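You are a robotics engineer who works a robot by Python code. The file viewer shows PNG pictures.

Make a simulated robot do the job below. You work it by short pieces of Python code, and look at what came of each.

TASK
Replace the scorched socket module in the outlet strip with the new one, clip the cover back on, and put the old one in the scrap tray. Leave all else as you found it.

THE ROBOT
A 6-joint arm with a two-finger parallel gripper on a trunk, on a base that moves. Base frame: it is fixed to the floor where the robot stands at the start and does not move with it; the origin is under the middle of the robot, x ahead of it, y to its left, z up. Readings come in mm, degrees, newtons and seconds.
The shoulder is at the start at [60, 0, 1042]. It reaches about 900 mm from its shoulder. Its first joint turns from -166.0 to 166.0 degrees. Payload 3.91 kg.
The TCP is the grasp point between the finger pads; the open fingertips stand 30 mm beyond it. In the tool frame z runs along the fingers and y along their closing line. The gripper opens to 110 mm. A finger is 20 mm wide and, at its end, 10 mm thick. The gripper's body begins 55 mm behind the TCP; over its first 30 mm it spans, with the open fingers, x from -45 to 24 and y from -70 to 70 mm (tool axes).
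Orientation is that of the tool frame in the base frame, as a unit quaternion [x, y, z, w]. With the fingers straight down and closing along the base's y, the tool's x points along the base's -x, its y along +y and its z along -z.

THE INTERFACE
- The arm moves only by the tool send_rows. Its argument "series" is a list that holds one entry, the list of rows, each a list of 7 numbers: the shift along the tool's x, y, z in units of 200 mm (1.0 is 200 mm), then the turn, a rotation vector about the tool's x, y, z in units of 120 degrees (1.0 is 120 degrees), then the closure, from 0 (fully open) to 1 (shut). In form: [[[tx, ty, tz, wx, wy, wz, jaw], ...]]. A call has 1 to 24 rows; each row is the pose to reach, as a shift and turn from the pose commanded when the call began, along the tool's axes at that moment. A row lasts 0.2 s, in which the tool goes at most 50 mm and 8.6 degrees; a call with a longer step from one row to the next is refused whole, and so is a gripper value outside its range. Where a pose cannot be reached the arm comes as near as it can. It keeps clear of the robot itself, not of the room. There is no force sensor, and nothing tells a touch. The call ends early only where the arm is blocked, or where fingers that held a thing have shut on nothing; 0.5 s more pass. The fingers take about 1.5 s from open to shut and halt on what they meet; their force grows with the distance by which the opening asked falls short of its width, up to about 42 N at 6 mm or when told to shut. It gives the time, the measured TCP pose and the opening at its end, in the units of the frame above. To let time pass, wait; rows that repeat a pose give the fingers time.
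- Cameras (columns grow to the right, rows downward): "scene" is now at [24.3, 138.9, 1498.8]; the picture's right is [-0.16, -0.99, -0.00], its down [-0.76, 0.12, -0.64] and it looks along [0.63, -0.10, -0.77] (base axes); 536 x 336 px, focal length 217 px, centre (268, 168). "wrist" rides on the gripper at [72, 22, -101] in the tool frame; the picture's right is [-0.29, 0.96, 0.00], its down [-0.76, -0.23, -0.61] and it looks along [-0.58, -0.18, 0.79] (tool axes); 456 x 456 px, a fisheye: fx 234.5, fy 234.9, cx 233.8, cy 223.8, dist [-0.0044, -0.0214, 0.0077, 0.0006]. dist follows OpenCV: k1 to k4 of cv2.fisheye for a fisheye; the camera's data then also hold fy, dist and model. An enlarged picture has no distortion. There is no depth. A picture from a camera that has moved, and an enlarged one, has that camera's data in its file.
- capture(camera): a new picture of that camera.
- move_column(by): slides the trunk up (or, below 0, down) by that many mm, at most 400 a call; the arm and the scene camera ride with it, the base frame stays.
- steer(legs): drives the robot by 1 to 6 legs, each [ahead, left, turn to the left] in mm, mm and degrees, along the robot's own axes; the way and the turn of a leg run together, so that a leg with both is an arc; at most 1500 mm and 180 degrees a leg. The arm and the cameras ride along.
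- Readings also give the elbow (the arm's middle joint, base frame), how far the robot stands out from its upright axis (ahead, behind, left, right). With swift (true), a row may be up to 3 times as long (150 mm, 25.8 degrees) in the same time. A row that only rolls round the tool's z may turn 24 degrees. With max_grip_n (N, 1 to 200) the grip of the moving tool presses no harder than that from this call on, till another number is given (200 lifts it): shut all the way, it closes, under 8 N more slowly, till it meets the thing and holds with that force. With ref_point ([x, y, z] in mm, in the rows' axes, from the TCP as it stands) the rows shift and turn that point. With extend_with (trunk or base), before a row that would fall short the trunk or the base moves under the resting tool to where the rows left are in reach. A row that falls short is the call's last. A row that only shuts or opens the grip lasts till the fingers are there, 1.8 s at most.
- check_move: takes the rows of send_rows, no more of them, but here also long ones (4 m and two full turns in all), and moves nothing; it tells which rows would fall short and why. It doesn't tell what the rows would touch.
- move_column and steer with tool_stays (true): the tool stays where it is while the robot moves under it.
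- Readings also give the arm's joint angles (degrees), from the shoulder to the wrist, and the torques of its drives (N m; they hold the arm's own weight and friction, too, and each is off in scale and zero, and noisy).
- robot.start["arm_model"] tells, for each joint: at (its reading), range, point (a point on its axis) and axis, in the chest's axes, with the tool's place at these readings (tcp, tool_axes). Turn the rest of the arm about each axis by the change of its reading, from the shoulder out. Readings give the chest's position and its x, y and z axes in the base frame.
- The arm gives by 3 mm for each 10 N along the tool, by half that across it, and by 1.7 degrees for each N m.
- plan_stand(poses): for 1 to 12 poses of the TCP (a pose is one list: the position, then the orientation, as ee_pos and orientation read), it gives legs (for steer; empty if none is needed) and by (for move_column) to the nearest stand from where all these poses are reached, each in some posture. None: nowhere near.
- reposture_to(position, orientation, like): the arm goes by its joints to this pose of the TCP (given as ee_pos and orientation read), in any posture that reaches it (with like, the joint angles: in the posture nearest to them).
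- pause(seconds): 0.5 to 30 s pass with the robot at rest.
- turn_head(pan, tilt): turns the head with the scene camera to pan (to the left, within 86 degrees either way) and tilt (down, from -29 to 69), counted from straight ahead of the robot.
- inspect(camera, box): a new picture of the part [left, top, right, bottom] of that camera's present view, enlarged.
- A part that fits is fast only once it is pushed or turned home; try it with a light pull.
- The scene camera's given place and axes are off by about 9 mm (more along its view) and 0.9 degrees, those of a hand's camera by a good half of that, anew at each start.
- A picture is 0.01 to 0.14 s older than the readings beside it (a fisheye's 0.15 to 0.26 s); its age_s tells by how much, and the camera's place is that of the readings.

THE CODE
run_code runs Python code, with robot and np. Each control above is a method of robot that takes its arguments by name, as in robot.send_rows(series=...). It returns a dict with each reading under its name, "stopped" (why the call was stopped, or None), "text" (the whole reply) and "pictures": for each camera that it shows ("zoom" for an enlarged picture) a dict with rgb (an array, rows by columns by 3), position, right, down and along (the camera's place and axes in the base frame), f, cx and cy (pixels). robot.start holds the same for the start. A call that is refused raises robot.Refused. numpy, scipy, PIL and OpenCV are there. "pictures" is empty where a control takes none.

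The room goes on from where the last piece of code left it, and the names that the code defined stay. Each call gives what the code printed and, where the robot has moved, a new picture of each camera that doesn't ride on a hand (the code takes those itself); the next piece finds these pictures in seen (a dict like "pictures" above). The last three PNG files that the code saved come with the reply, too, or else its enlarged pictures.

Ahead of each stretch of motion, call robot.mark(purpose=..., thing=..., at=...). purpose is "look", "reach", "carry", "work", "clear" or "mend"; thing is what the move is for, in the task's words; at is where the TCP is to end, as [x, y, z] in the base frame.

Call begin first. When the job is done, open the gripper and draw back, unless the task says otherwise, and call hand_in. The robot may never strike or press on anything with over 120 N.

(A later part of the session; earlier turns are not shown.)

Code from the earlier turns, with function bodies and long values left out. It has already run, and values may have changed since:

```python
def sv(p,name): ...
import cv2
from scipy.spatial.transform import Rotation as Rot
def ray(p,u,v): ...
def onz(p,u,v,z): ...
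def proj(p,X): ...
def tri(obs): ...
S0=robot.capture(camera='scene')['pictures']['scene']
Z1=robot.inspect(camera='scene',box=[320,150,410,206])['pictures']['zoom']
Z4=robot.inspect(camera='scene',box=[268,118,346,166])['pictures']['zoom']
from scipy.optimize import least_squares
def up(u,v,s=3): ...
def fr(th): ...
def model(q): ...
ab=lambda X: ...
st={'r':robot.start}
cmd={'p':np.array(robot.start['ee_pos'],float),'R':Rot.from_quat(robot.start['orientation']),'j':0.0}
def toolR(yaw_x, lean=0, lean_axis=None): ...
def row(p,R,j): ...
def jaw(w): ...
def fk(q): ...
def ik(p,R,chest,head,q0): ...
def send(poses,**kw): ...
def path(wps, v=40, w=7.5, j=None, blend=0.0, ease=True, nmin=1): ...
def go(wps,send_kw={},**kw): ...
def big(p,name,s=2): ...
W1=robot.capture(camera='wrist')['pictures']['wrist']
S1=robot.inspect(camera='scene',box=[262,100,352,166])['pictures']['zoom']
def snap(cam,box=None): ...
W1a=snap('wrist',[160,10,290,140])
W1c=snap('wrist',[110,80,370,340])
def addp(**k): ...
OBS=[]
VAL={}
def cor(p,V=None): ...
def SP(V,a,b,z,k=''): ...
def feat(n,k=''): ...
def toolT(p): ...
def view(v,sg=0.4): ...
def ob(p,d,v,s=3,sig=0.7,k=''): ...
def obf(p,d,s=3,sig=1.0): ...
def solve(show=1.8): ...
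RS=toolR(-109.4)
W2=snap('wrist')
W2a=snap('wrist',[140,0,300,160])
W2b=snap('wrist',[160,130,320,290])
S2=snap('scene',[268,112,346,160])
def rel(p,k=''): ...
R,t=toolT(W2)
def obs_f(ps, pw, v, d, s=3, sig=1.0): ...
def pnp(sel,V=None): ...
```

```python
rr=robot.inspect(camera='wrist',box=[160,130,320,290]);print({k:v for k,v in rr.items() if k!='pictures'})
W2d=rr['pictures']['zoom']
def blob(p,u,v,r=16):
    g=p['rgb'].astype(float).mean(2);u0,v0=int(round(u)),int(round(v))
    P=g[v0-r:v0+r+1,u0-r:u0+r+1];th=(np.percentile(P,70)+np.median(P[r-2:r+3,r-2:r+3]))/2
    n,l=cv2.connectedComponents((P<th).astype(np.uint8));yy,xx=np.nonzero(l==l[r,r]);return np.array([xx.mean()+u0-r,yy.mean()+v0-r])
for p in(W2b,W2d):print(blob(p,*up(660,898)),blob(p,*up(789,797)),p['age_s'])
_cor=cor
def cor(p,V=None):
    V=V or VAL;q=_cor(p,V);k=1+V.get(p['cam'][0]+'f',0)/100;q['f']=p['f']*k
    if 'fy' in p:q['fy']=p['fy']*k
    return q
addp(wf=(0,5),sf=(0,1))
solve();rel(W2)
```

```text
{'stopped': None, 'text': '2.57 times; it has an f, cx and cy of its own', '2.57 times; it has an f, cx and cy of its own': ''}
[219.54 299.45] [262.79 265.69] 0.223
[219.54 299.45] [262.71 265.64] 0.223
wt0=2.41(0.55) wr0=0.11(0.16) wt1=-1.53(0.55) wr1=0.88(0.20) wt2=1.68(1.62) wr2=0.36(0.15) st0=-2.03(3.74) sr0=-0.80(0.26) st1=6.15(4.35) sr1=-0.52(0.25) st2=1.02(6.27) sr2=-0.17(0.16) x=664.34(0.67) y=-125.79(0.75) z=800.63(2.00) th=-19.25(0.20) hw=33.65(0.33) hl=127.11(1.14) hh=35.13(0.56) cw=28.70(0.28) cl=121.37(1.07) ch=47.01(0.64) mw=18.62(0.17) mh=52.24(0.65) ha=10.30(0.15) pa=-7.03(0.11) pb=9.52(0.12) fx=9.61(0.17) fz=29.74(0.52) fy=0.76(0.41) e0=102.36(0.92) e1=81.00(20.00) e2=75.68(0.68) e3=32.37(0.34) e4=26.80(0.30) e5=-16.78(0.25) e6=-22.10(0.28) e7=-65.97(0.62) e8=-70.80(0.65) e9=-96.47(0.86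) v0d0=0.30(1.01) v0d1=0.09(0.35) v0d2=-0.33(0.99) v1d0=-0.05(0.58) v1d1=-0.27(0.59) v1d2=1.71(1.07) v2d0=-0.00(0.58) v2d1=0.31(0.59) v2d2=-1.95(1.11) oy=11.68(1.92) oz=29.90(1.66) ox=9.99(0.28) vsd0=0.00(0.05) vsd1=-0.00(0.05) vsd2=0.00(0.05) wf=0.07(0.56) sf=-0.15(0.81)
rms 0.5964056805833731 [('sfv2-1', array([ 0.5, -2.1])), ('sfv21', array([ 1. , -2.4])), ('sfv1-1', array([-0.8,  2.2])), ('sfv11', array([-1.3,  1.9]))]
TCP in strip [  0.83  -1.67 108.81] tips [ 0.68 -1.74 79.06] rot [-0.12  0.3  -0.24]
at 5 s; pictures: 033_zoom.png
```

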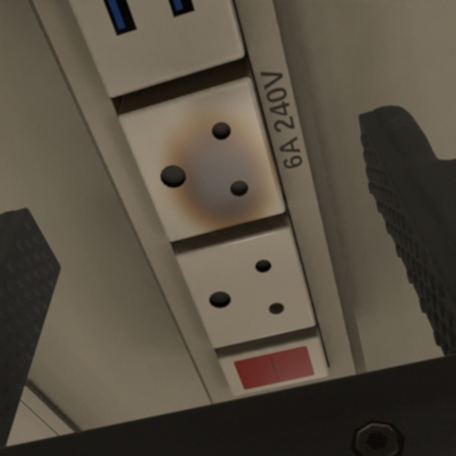

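```python
def settle():
    r=robot.pause(seconds=0.5);st['r']=r
    print('  settled t',r['time'],r['ee_pos'],'err',np.round(np.array(r['ee_pos'])-cmd['p'],1),'w',r['width'],'tau',r['joint torques']);return r
settle()
W3a=snap('wrist',[140,0,300,160]);big(W3a,'a.png',3)
W3b=snap('wrist',[160,130,320,290]);big(W3b,'b.png',3)
S3=snap('scene',[268,112,346,160]);big(S3,'c.png',3)
for p in(W2b,W3b):print(blob(p,*up(660,898)),blob(p,*up(789,797)),p['age_s'],p['position'])
```

```text
settled t 5.2 [665.6, -126.6, 910.9] err [0.6 1.1 0.9] w 79.8 tau [-0.36, -24.14, -0.21, -6.37, -0.11, 0.05, -0.1]
[219.54 299.45] [262.79 265.69] 0.223 [ 622.2 -189.  1010.2]
[217.7  304.87] [261.16 271.22] 0.233 [ 622.2 -189.3 1010.5]
at 5 s; pictures: scene, a.png, b.png, c.png
```

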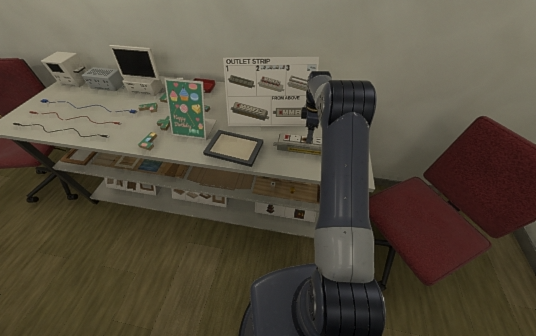

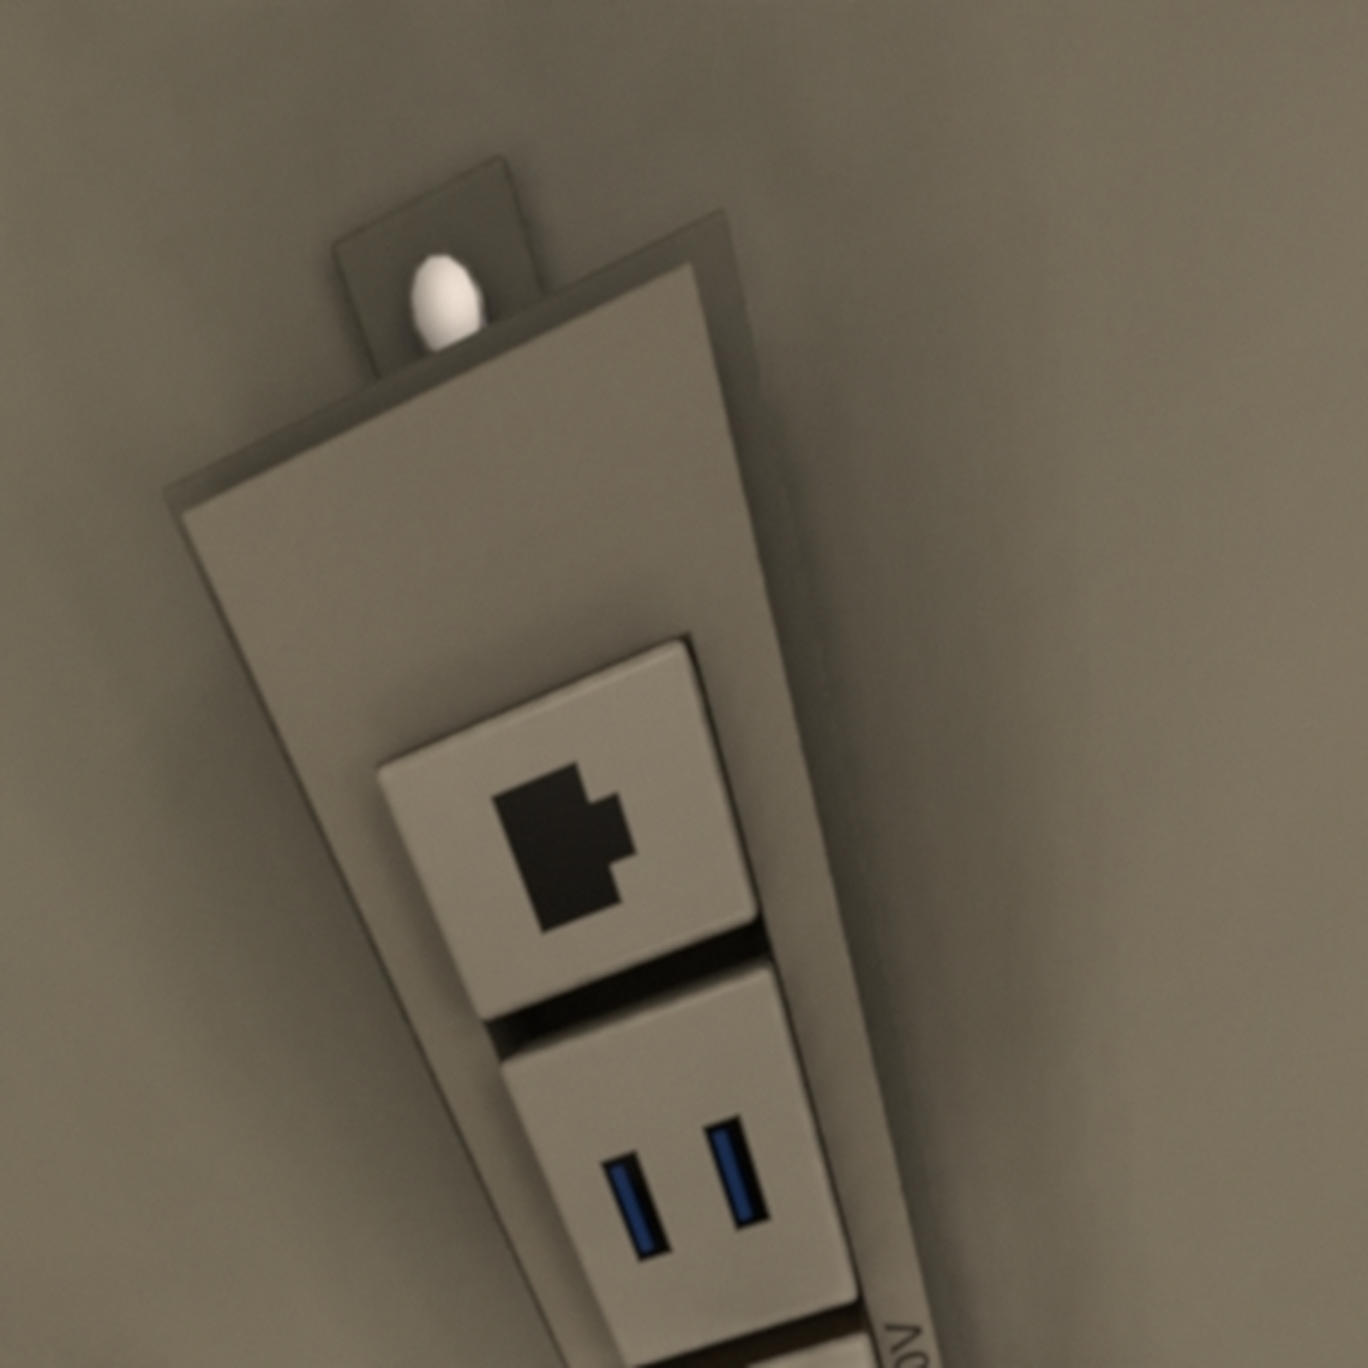

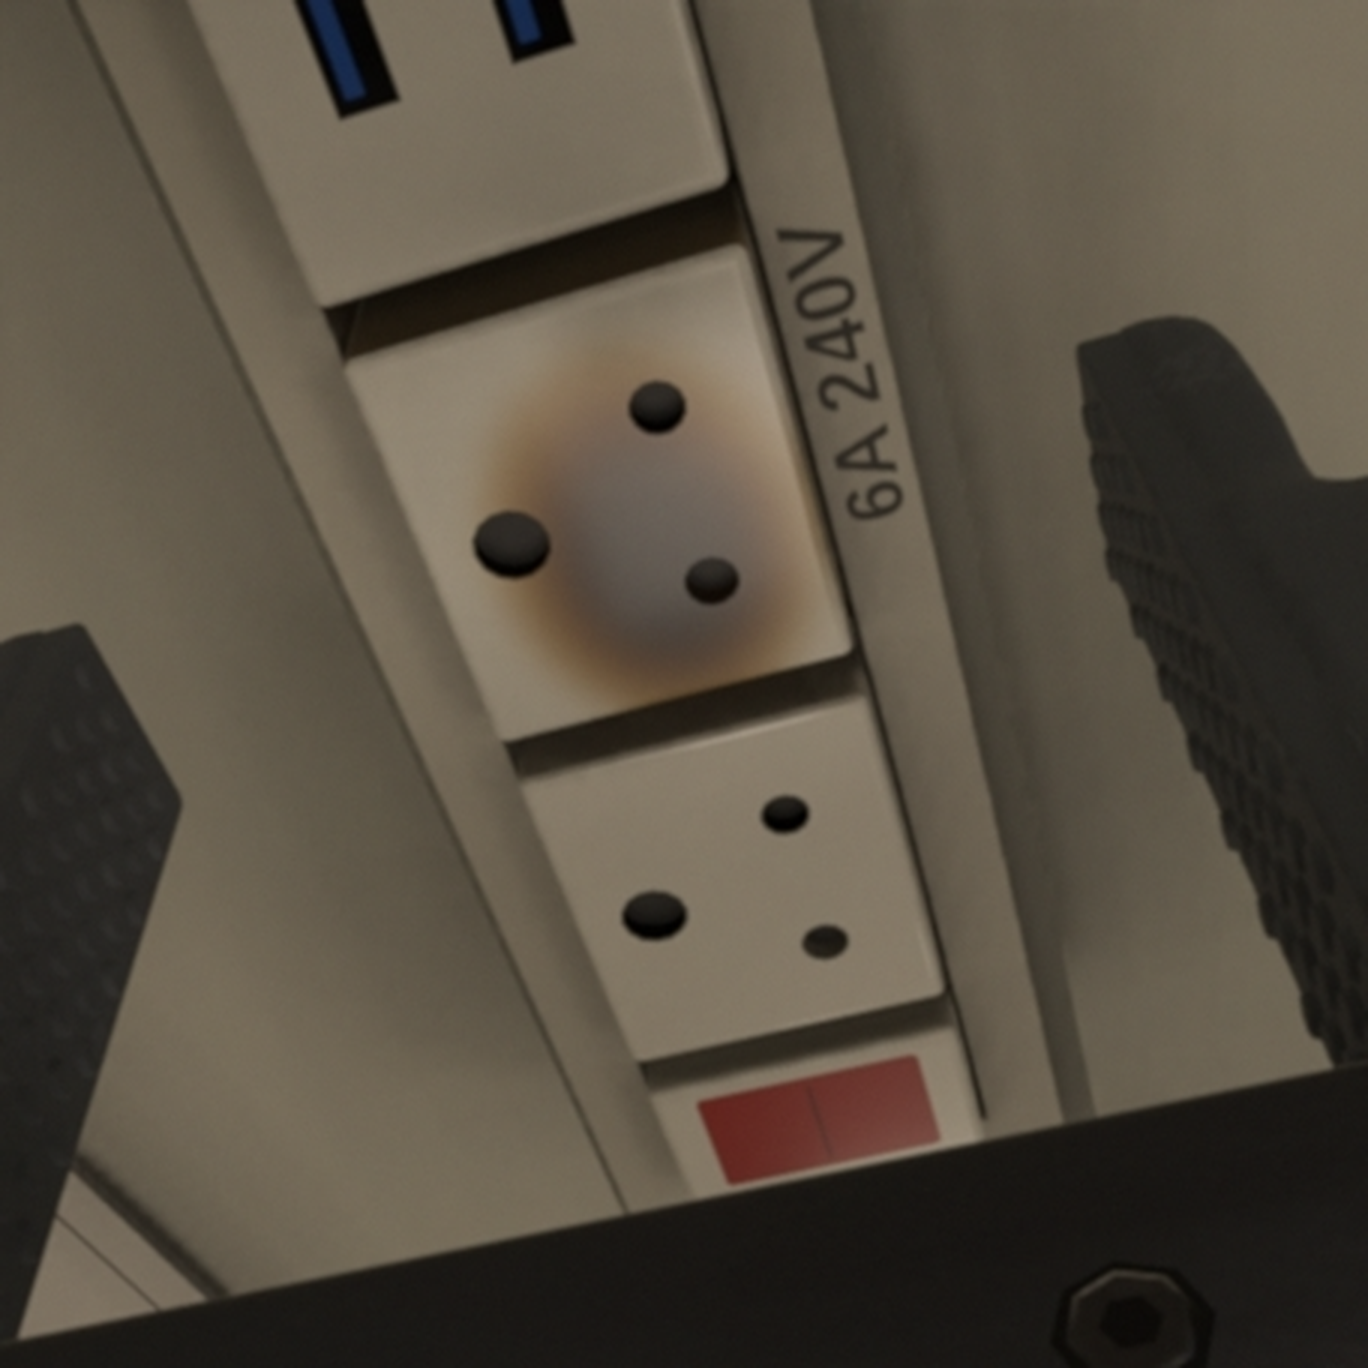

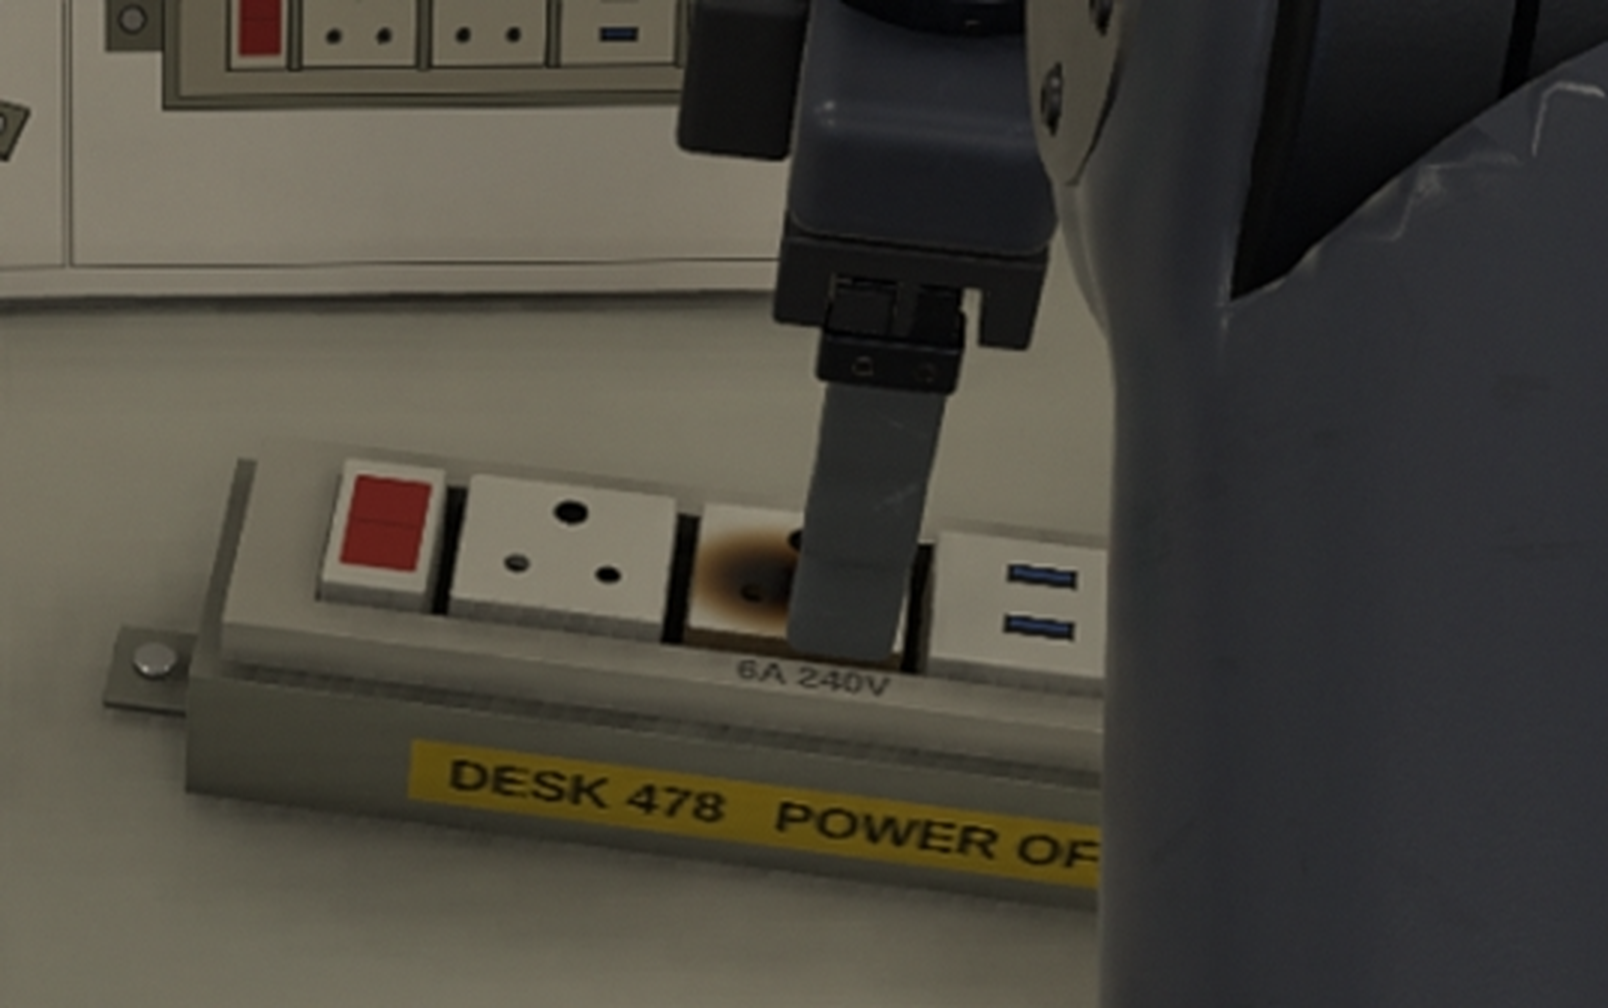

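```python
view('v2',5);view('v1',1.5);view('v3',0.3);addp(wf=(0,.01),sf=(0,.01));VAL['wf']=VAL['sf']=0
OBS[:]=[o for o in OBS if not o[4].startswith('sf')]
ob(W3a,{'h.BR':(162,488),'h.FR':(724,208),'c.BR':(181,514),'c.FR':(691,261),'m4.BR':(376,769),'m4.FR':(684,638),'m4.BL':(483,1022),'m4.FL':(757,916),'m3.BR':(500,1063),'m3.FR':(770,962),'m3.FL':(857,1299)},'v3')
ob(W3b,{'m3.BL':(323,310),'m3.FL':(729,182),'m2.BR':(345,362),'m2.FR':(745,243),'m2.BL':(505,744),'m2.FL':(854,649),'m2.e':(512,544),'m2.r':(657,407),'m2.l':(712,580),'m1.BR':(521,785),'m1.FR':(864,695),'m1.BL':(640,1063),'m1.FL':(944,991),'m1.e':(654,915.6),'m1.r':(784.5,814.6),'m1.l':(825,942)},'v3')
obs_f(S3,W3b,'v3',{-1:(788,648),1:(890,662)})
view('v1s',0.8);obs_f(S1,W1a,'v1s',{-1:(566,298),1:(621,305)},s=2)
solve();rel(W3b)
```

```text
wt0=2.50(0.49) wr0=0.10(0.12) wt1=-1.67(0.47) wr1=0.85(0.18) wt2=2.73(1.18) wr2=0.37(0.15) st0=-0.66(3.69) sr0=-0.93(0.24) st1=2.39(4.08) sr1=-0.58(0.23) st2=2.36(5.58) sr2=-0.13(0.16) x=665.16(0.43) y=-125.79(0.50) z=801.54(1.30) th=-19.28(0.19) hw=33.45(0.23) hl=126.60(0.80) hh=35.05(0.51) cw=28.57(0.21) cl=120.83(0.76) ch=46.98(0.55) mw=18.52(0.12) mh=52.17(0.53) ha=10.26(0.12) pa=-7.00(0.08) pb=9.47(0.09) fx=9.55(0.17) fz=29.75(0.51) fy=0.51(0.34) e0=101.89(0.67) e1=81.00(20.00) e2=75.32(0.51) e3=32.20(0.28) e4=26.65(0.25) e5=-16.75(0.20) e6=-22.04(0.22) e7=-65.70(0.44) e8=-70.52(0.47) e9=-96.07(0.61) v0d0=-0.07(0.99) v0d1=0.19(0.35) v0d2=-0.01(0.98) v1d0=-0.71(0.34) v1d1=-0.18(0.31) v1d2=1.10(0.50) v2d0=-0.71(0.30) v2d1=0.49(0.29) v2d2=-2.98(0.32) oy=9.73(1.41) oz=29.68(1.41) ox=9.99(0.26) vsd0=0.00(0.05) vsd1=0.00(0.05) vsd2=0.00(0.05) wf=-0.00(0.01) sf=0.00(0.01) v3d0=0.03(0.29) v3d1=-0.00(0.28) v3d2=-0.04(0.29) v1sd0=0.03(0.69) v1sd1=0.08(0.57) v1sd2=-0.02(0.68)
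rms 0.4964242892111061 []
TCP in strip [  0.18  -2.21 108.2 ] tips [ 0.02 -2.28 78.46] rot [-0.12  0.3  -0.23]
at 5 s; pictures: none, as the robot has not moved
```

```python
F=fr(np.radians(VAL['th']));A,B=F[:,0],F[:,1];O=np.array([VAL['x'],VAL['y'],VAL['z']]);UP=np.array([0,0,1.])
loc=lambda X:F.T@(np.array(X)-O)
S0['cam']='scene';Z1['cam']='scene';S0c=cor(S0)
print('corner',loc(onz(cor(Z1),325,233,O[2])),'robot',loc([0,0,0]))
for n,(u,v) in dict(backR=(362,95),frontL=(0,135),cardL=(172,136),cardR=(206,140),instL=(228,127),instR=(315,127),fr1=(204,154),fr2=(252,166),fr3=(263,141)).items():print(n,loc(onz(S0c,u,v,O[2])))
print('new',loc(onz(S0c,181,79,O[2]+32)),'tray',loc(onz(S0c,203,86,O[2]+10)))
RS=Rot.from_rotvec(np.radians(F@[0.08,-0.22,0.15]))*RS
Pc=cmd['p']+F@[-0.1,2.2,-41.6]
robot.mark(purpose='reach',thing='cover',at=Pc.tolist())
ps=path([(Pc,RS)],v=18)
send(ps+[(Pc,RS,cmd['j']),(Pc,RS,1.0)])
settle()
W4a=snap('wrist',[110,0,280,170]);big(W4a,'a.png',3)
W4b=snap('wrist',[140,130,310,300]);big(W4b,'b.png',3)
S4=snap('scene',[268,112,346,160]);big(S4,'c.png',3)
rel(W4b)
```

```text
corner [-170.12 -271.07    0.  ] robot [-669.39 -100.85 -801.54]
backR [ 471.39 -276.92    0.  ]
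frontL [-170.48 1434.92    0.  ]
cardL [-32.28 624.76   0.  ]
cardR [-29.65 457.67   0.  ]
instL [ 75.68 384.82   0.  ]
instR [149.95 -30.88   0.  ]
fr1 [-114.4   434.69    0.  ]
fr2 [-143.12  213.56    0.  ]
fr3 [ 10.3  197.96   0.  ]
new [405.33 770.46  32.  ] tray [389.9  632.93  10.  ]
t 7.5 pos [665.8, -126.2, 869.7] err [ 0.2 -0.6  1.3] dR [-0.26, 0.19, 0.19] w 56.7 stop None 
  q [11.8, 64.6, 0.0, 46.9, -0.2, 68.3, -82.6] tau [-0.17, -23.23, 0.08, -5.81, -0.01, 0.39, 0.01]
  settled t 8.0 [665.8, -126.2, 869.7] err [ 0.2 -0.6  1.3] w 56.7 tau [-0.36, -22.57, -0.08, -5.76, -0.07, 0.32, -0.02]
TCP in strip [-0.7  -0.58 67.72] tips [-0.66 -0.65 37.97] rot [-0.14 -0.07  0.14]
at 8 s; pictures: scene, a.png, b.png, c.png
```

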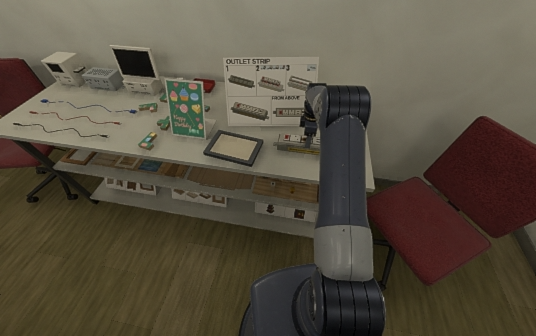

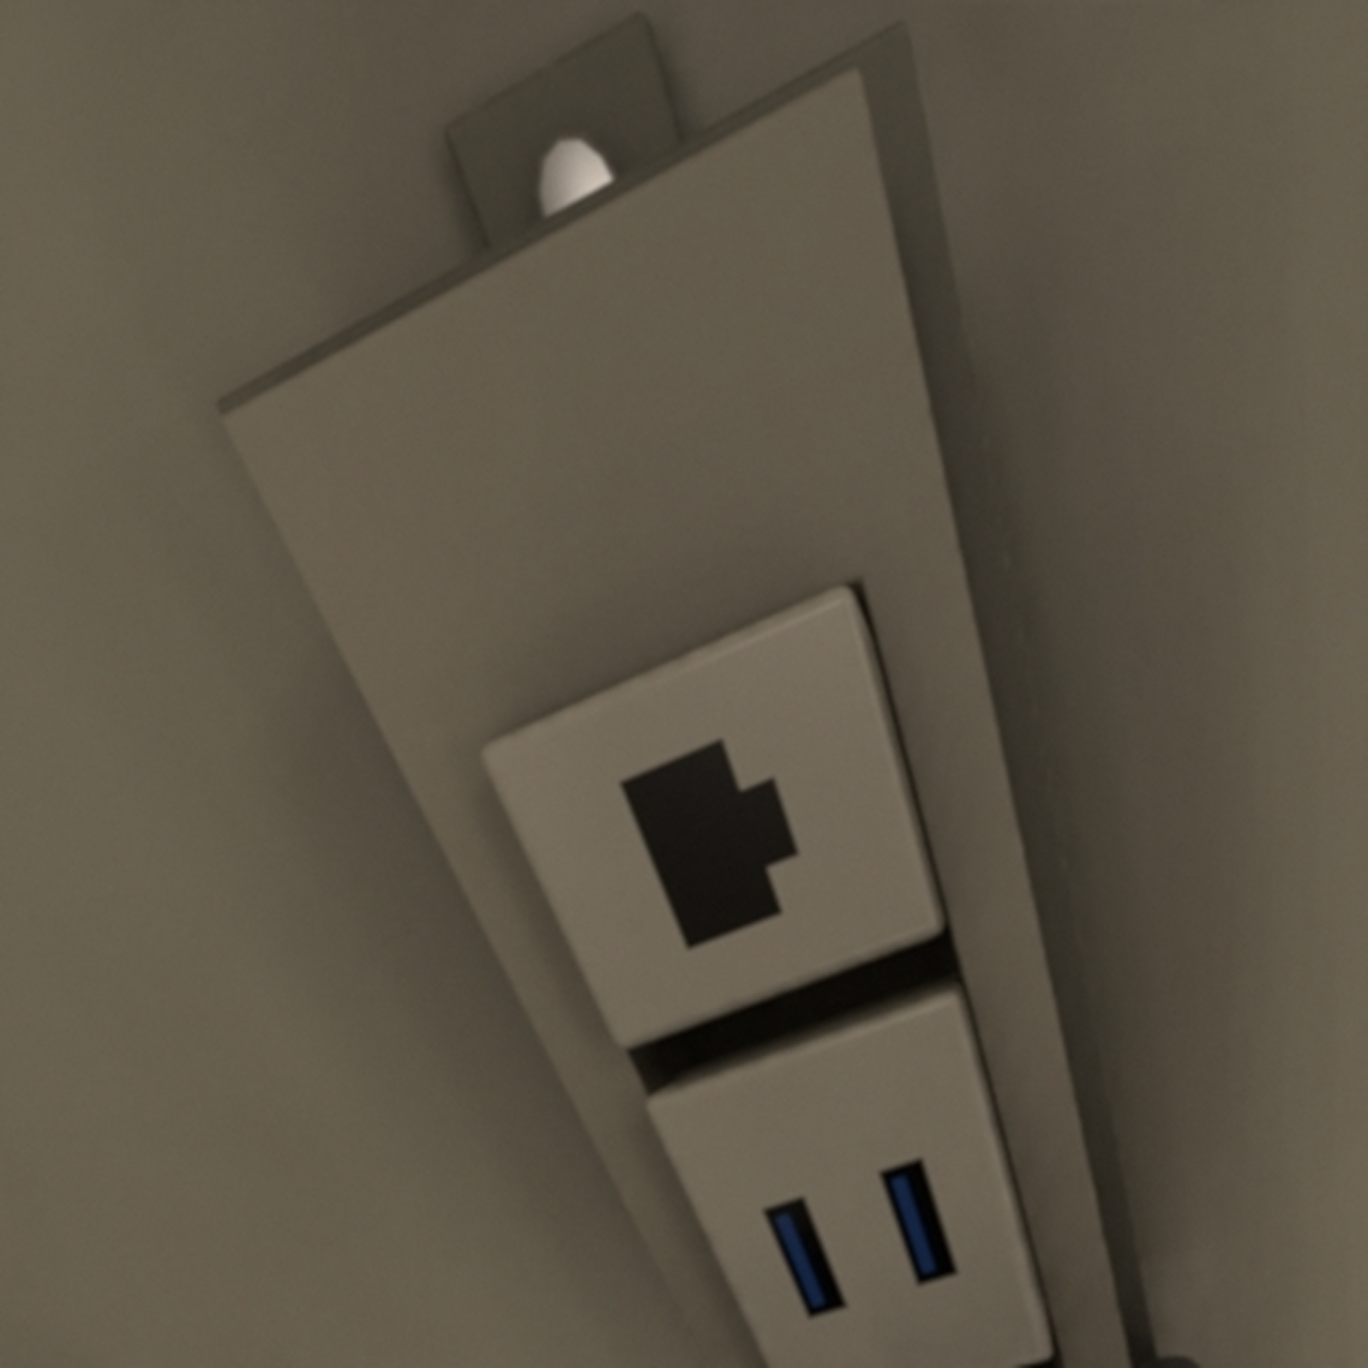

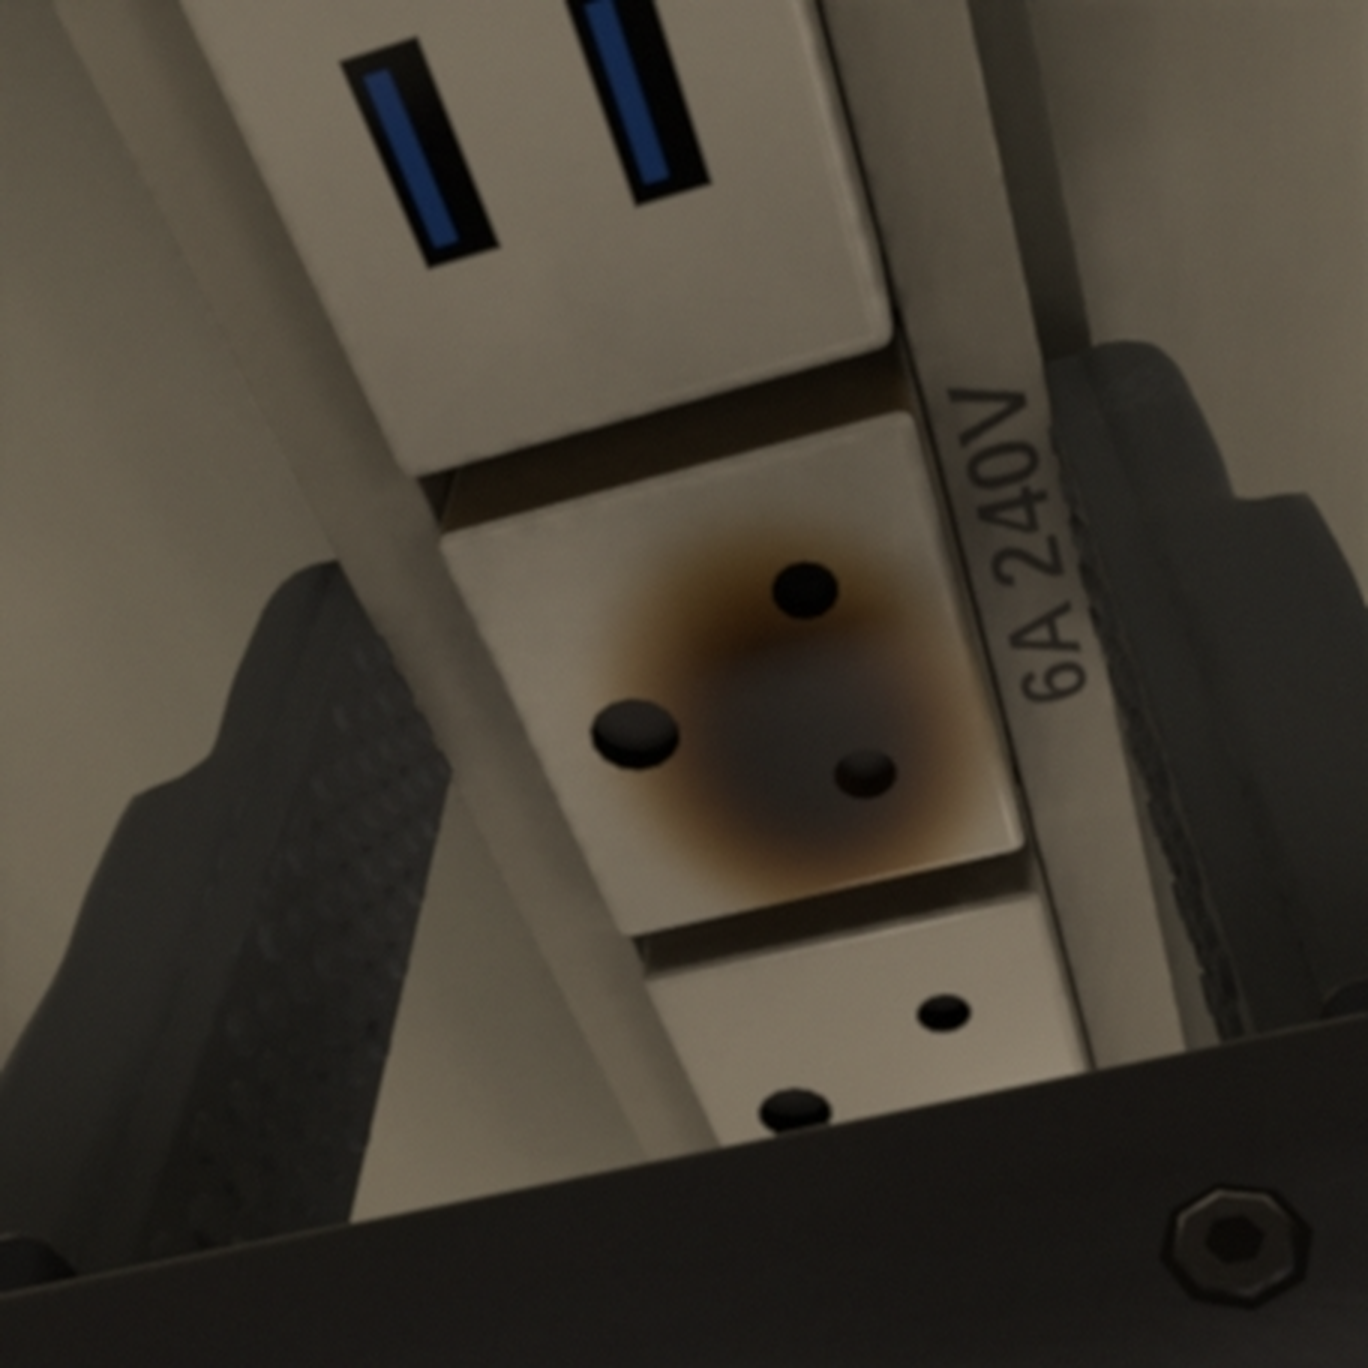

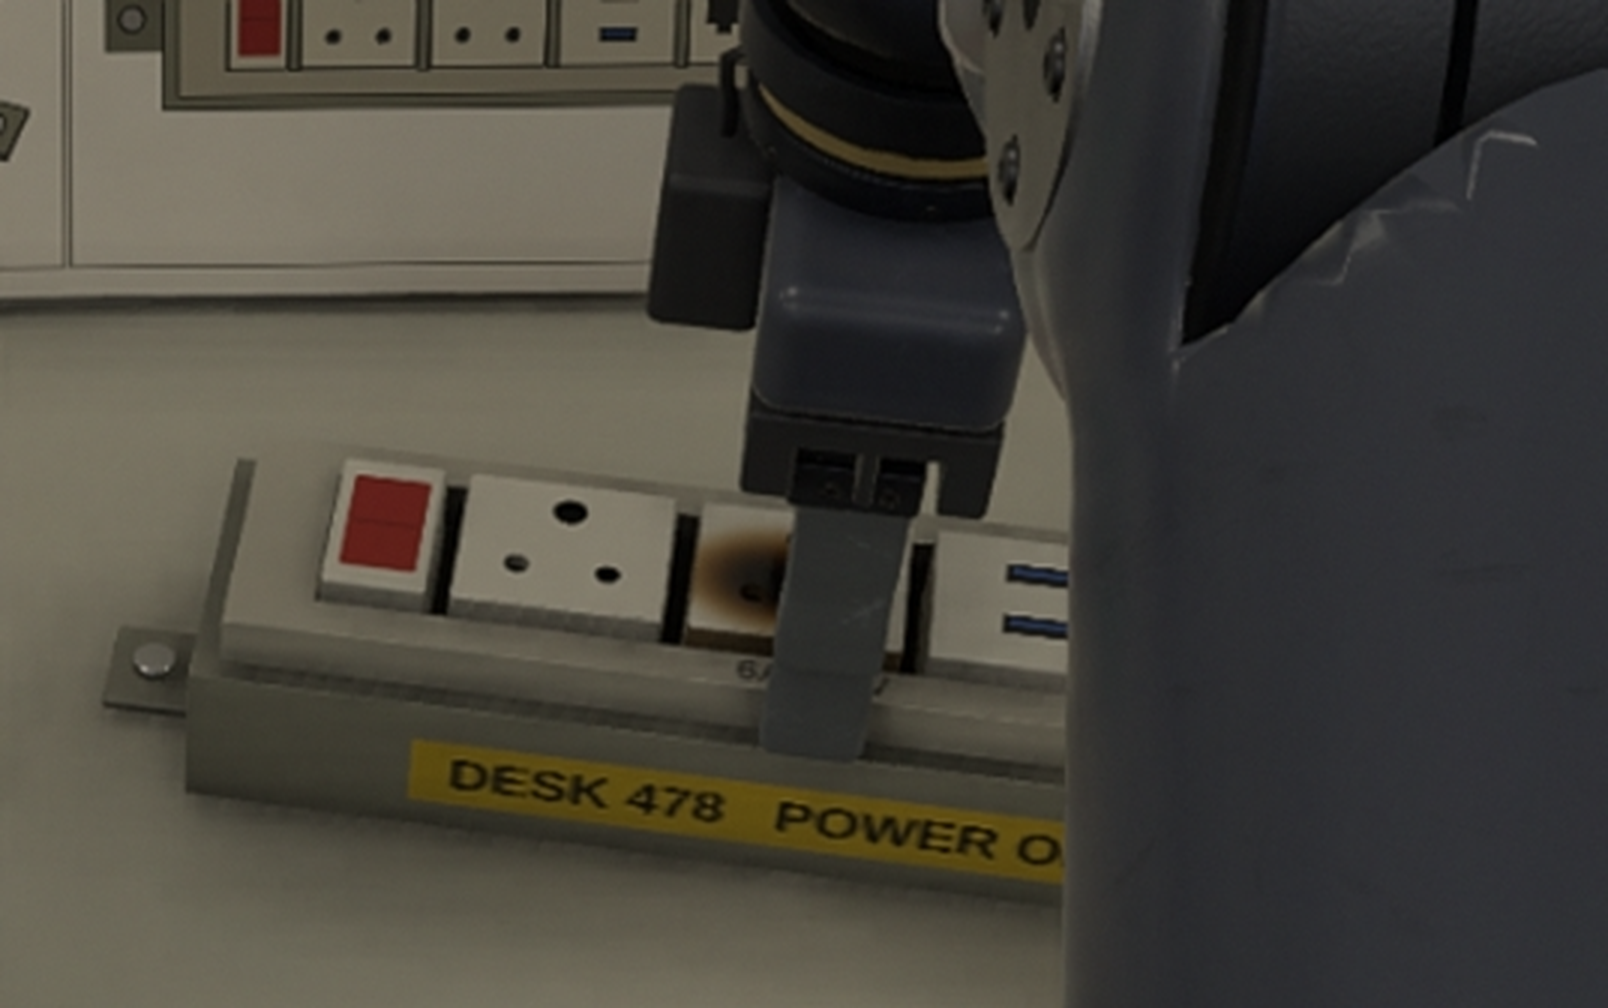

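```python
view('v4',0.3)
ob(W4a,{'h.FR':(905,20),'c.BR':(219,418),'c.FR':(860,64),'m4.BR':(479,749),'m4.FR':(849,583),'m4.BL':(622,1051),'m4.FL':(945,931),'m3.BR':(645,1101),'m3.FR':(960,986)},'v4')
ob(W4b,{'m3.BL':(409,480),'m3.FL':(894,342),'m2.BR':(438,540),'m2.FR':(911,409),'m2.BL':(629,939),'m2.FL':(1024,847),'m2.e':(635,734),'m2.r':(805,590),'m2.l':(865,773),'m1.BR':(648,982),'m1.FR':(1036,894),'m1.r':(943.5,1013)},'v4')
solve();rel(W4b)
robot.mark(purpose='work',thing='cover',at=(Pc+[0,0,32]).tolist())
send([(Pc+[0,0,z],RS,1.0) for z in (2,5,8,11,14,18,23,28,32)])
W5=snap('wrist');big(W5,'a.png',2)
S5=snap('scene',[268,112,346,160]);big(S5,'c.png',2)
```

```text
wt0=2.45(0.44) wr0=0.09(0.11) wt1=-1.69(0.44) wr1=0.87(0.16) wt2=2.57(1.12) wr2=0.37(0.15) st0=-0.72(3.66) sr0=-0.94(0.24) st1=2.73(4.04) sr1=-0.60(0.23) st2=1.13(4.77) sr2=-0.14(0.15) x=664.83(0.40) y=-125.51(0.47) z=801.41(1.16) th=-19.27(0.19) hw=33.47(0.20) hl=126.73(0.66) hh=35.12(0.49) cw=28.63(0.17) cl=120.96(0.63) ch=47.05(0.52) mw=18.54(0.10) mh=52.24(0.50) ha=10.27(0.10) pa=-7.00(0.07) pb=9.46(0.08) fx=9.56(0.16) fz=29.75(0.51) fy=0.55(0.32) e0=102.01(0.56) e1=81.00(20.00) e2=75.40(0.42) e3=32.25(0.24) e4=26.67(0.22) e5=-16.80(0.19) e6=-22.12(0.20) e7=-65.75(0.37) e8=-70.63(0.40) e9=-96.17(0.51) v0d0=-0.06(0.99) v0d1=0.19(0.35) v0d2=-0.02(0.98) v1d0=-0.40(0.31) v1d1=-0.41(0.28) v1d2=1.07(0.49) v2d0=-0.39(0.26) v2d1=0.23(0.24) v2d2=-2.95(0.26) oy=9.74(1.42) oz=29.76(1.42) ox=10.00(0.25) vsd0=0.00(0.05) vsd1=0.00(0.05) vsd2=0.00(0.05) wf=-0.00(0.01) sf=0.00(0.01) v3d0=0.35(0.26) v3d1=-0.26(0.24) v3d2=-0.01(0.23) v1sd0=0.08(0.69) v1sd1=-0.01(0.57) v1sd2=0.08(0.68) v4d0=-0.34(0.26) v4d1=0.28(0.24) v4d2=-0.04(0.25)
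rms 0.5296337099699363 [('v4:m3.FR', array([-1.9,  0.5]))]
TCP in strip [-0.3  -0.74 67.84] tips [-0.26 -0.81 38.09] rot [-0.14 -0.07  0.13]
t 10.2 pos [666.9, -126.7, 900.3] err [ 1.3 -1.1 -0.1] dR [-0.26, 0.19, 0.19] w 56.7 stop None 
  q [11.7, 62.1, 0.0, 46.1, -0.2, 71.7, -82.5] tau [-0.03, -24.76, -0.08, -6.13, -0.09, 0.16, -0.09]
at 10 s; pictures: scene, a.png, c.png
```

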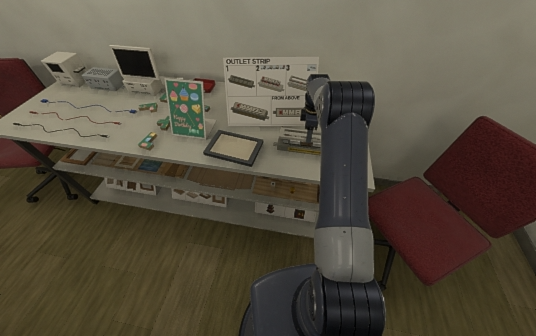

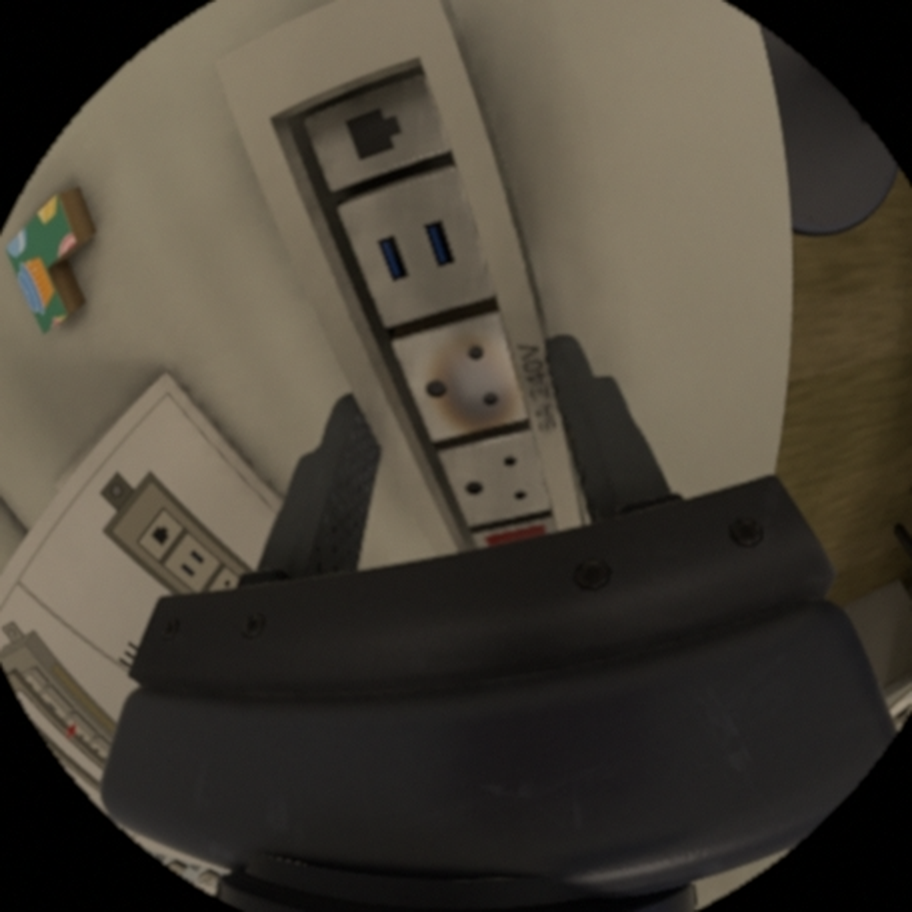

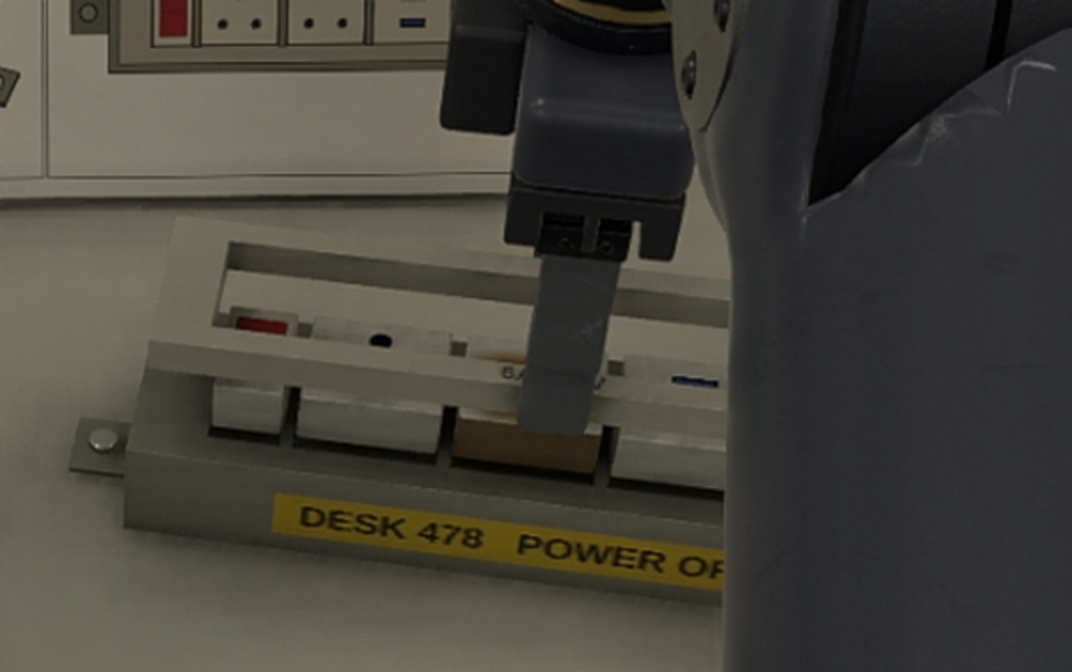

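```python
Pd=Pc+F@[-100,0,-34.5]
robot.mark(purpose='carry',thing='cover',at=Pd.tolist())
ps=path([(Pc+F@[-100,0,32],RS),(Pd+[0,0,5],RS)],v=32,blend=1.0)
send(ps+[(Pd+[0,0,1.5],RS,1.0),(Pd,RS,1.0)])
robot.mark(purpose='clear',thing='cover',at=Pd.tolist())
send([(Pd,RS,jaw(70))])
W6=snap('wrist');big(W6,'a.png',2)
S6=snap('scene',[262,122,352,178]);big(S6,'c.png',2)
```

```text
t 12.3 pos [571.6, -93.2, 833.9] err [ 0.4 -0.6  0. ] dR [-0.26, 0.19, 0.19] w 56.7 stop None 
  q [10.2, 54.7, 0.0, 75.1, -0.2, 50.1, -81.0] tau [0.19, -21.66, 0.34, -4.32, 0.01, -0.04, -0.11]
t 12.9 pos [571.4, -92.8, 834.2] err [ 0.2 -0.2  0.3] dR [-0.26, 0.19, 0.19] w 69.7 stop None 
  q [10.2, 54.6, 0.0, 75.1, -0.3, 50.2, -80.9] tau [-0.15, -20.93, 0.03, -4.67, -0.09, 0.03, -0.13]
at 13 s; pictures: scene, a.png, c.png
```

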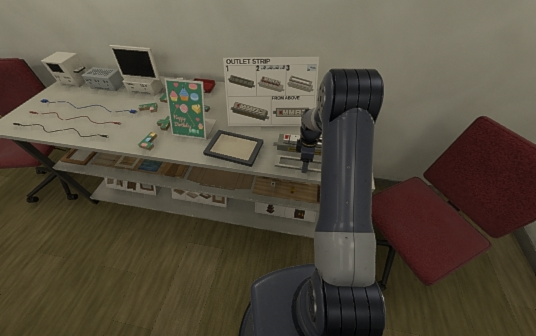

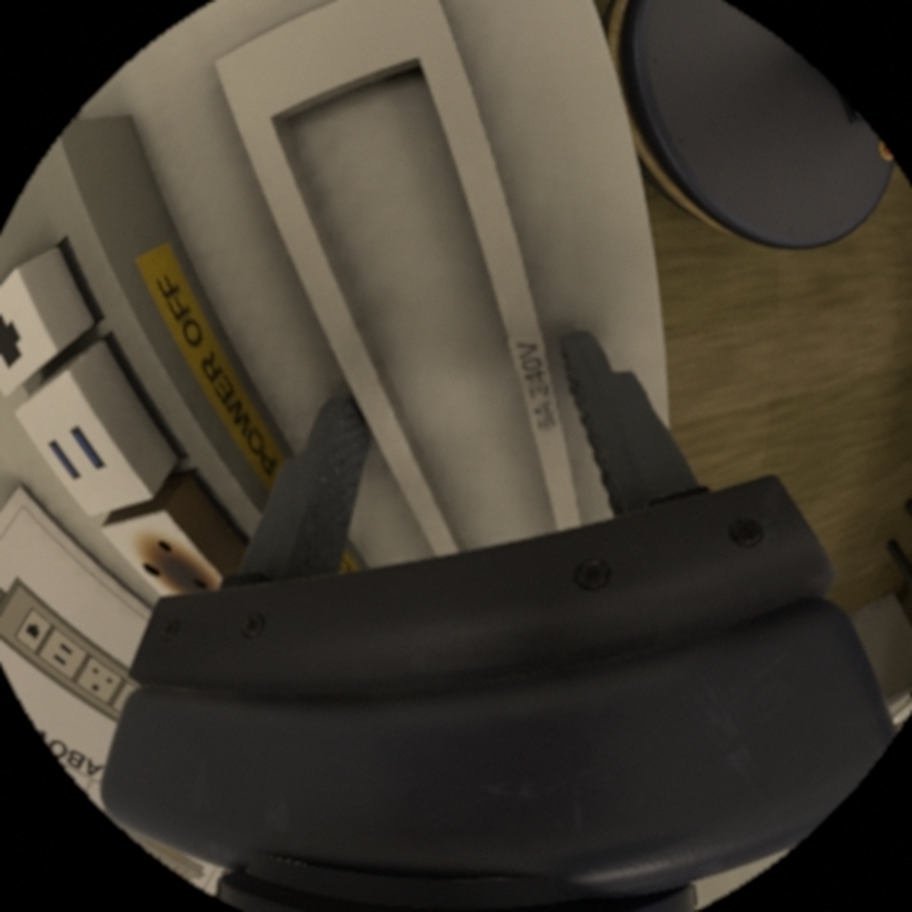

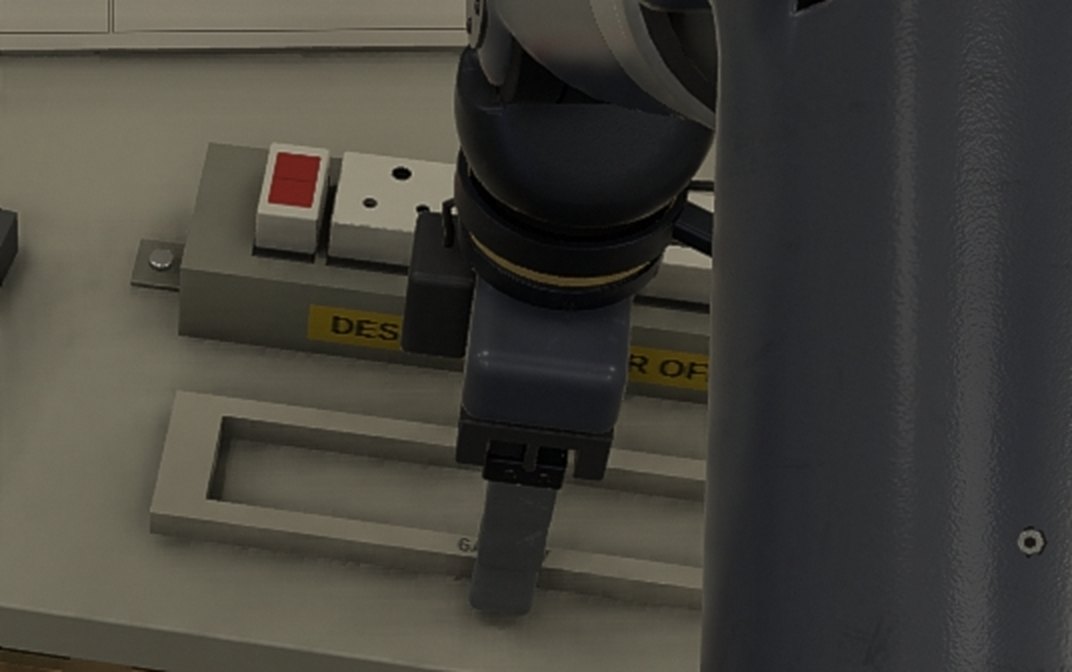

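```python
W6a=snap('wrist',[100,0,290,190]);W6b=snap('wrist',[140,130,310,300])
Pm=Pc+F@[0.2,5.6,1.0]
robot.mark(purpose='reach',thing='scorched socket module',at=Pm.tolist())
ps=path([(Pd+[0,0,74],RS),(Pm+[0,0,38],RS),(Pm,RS)],v=28,blend=0.9)
ps=[(p,R,jaw(70) if i<3 else jaw(56)) for i,(p,R,j) in enumerate(ps)]
print([loc(p)-[0,0,30] for p,_,_ in ps])
send(ps+[(Pm,RS,jaw(56)),(Pm,RS,1.0)])
settle()
W7a=snap('wrist',[110,0,280,170]);big(W7a,'a.png',3)
W7b=snap('wrist',[140,130,310,300]);big(W7b,'b.png',3)
S7=snap('scene',[268,112,346,160]);big(S7,'c.png',2)
rel(W7b)
```

```text
[array([-99.62,   0.35,  12.47]), array([-99.62,   0.35,  32.69]), array([-99.16,   0.38,  57.51]), array([-89.41,   0.92,  72.98]), array([-67.49,   2.15,  76.2 ]), array([-42.25,   3.56,  76.07]), array([-17.03,   4.97,  75.92]), array([-1.11,  5.86, 66.51]), array([ 0.58,  5.95, 47.97]), array([ 0.58,  5.95, 37.86])]
t 16.0 pos [668.9, -121.6, 868.1] err [ 1.2 -1.2 -1.3] dR [-0.12, 0.01, 0.13] w 36.8 stop None 
  q [11.3, 64.6, 0.0, 46.8, 0.0, 68.4, -82.2] tau [-0.6, -24.41, -0.28, -4.59, 0.03, 0.52, -0.03]
  settled t 16.5 [668.9, -121.6, 868.1] err [ 1.2 -1.2 -1.3] w 36.8 tau [-0.13, -24.43, 0.41, -5.49, 0.0, 0.85, -0.08]
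TCP in strip [ 0.73  5.97 66.41] tips [ 0.72  6.02 36.66] rot [0.1  0.02 0.22]
at 17 s; pictures: scene, a.png, b.png, c.png
```

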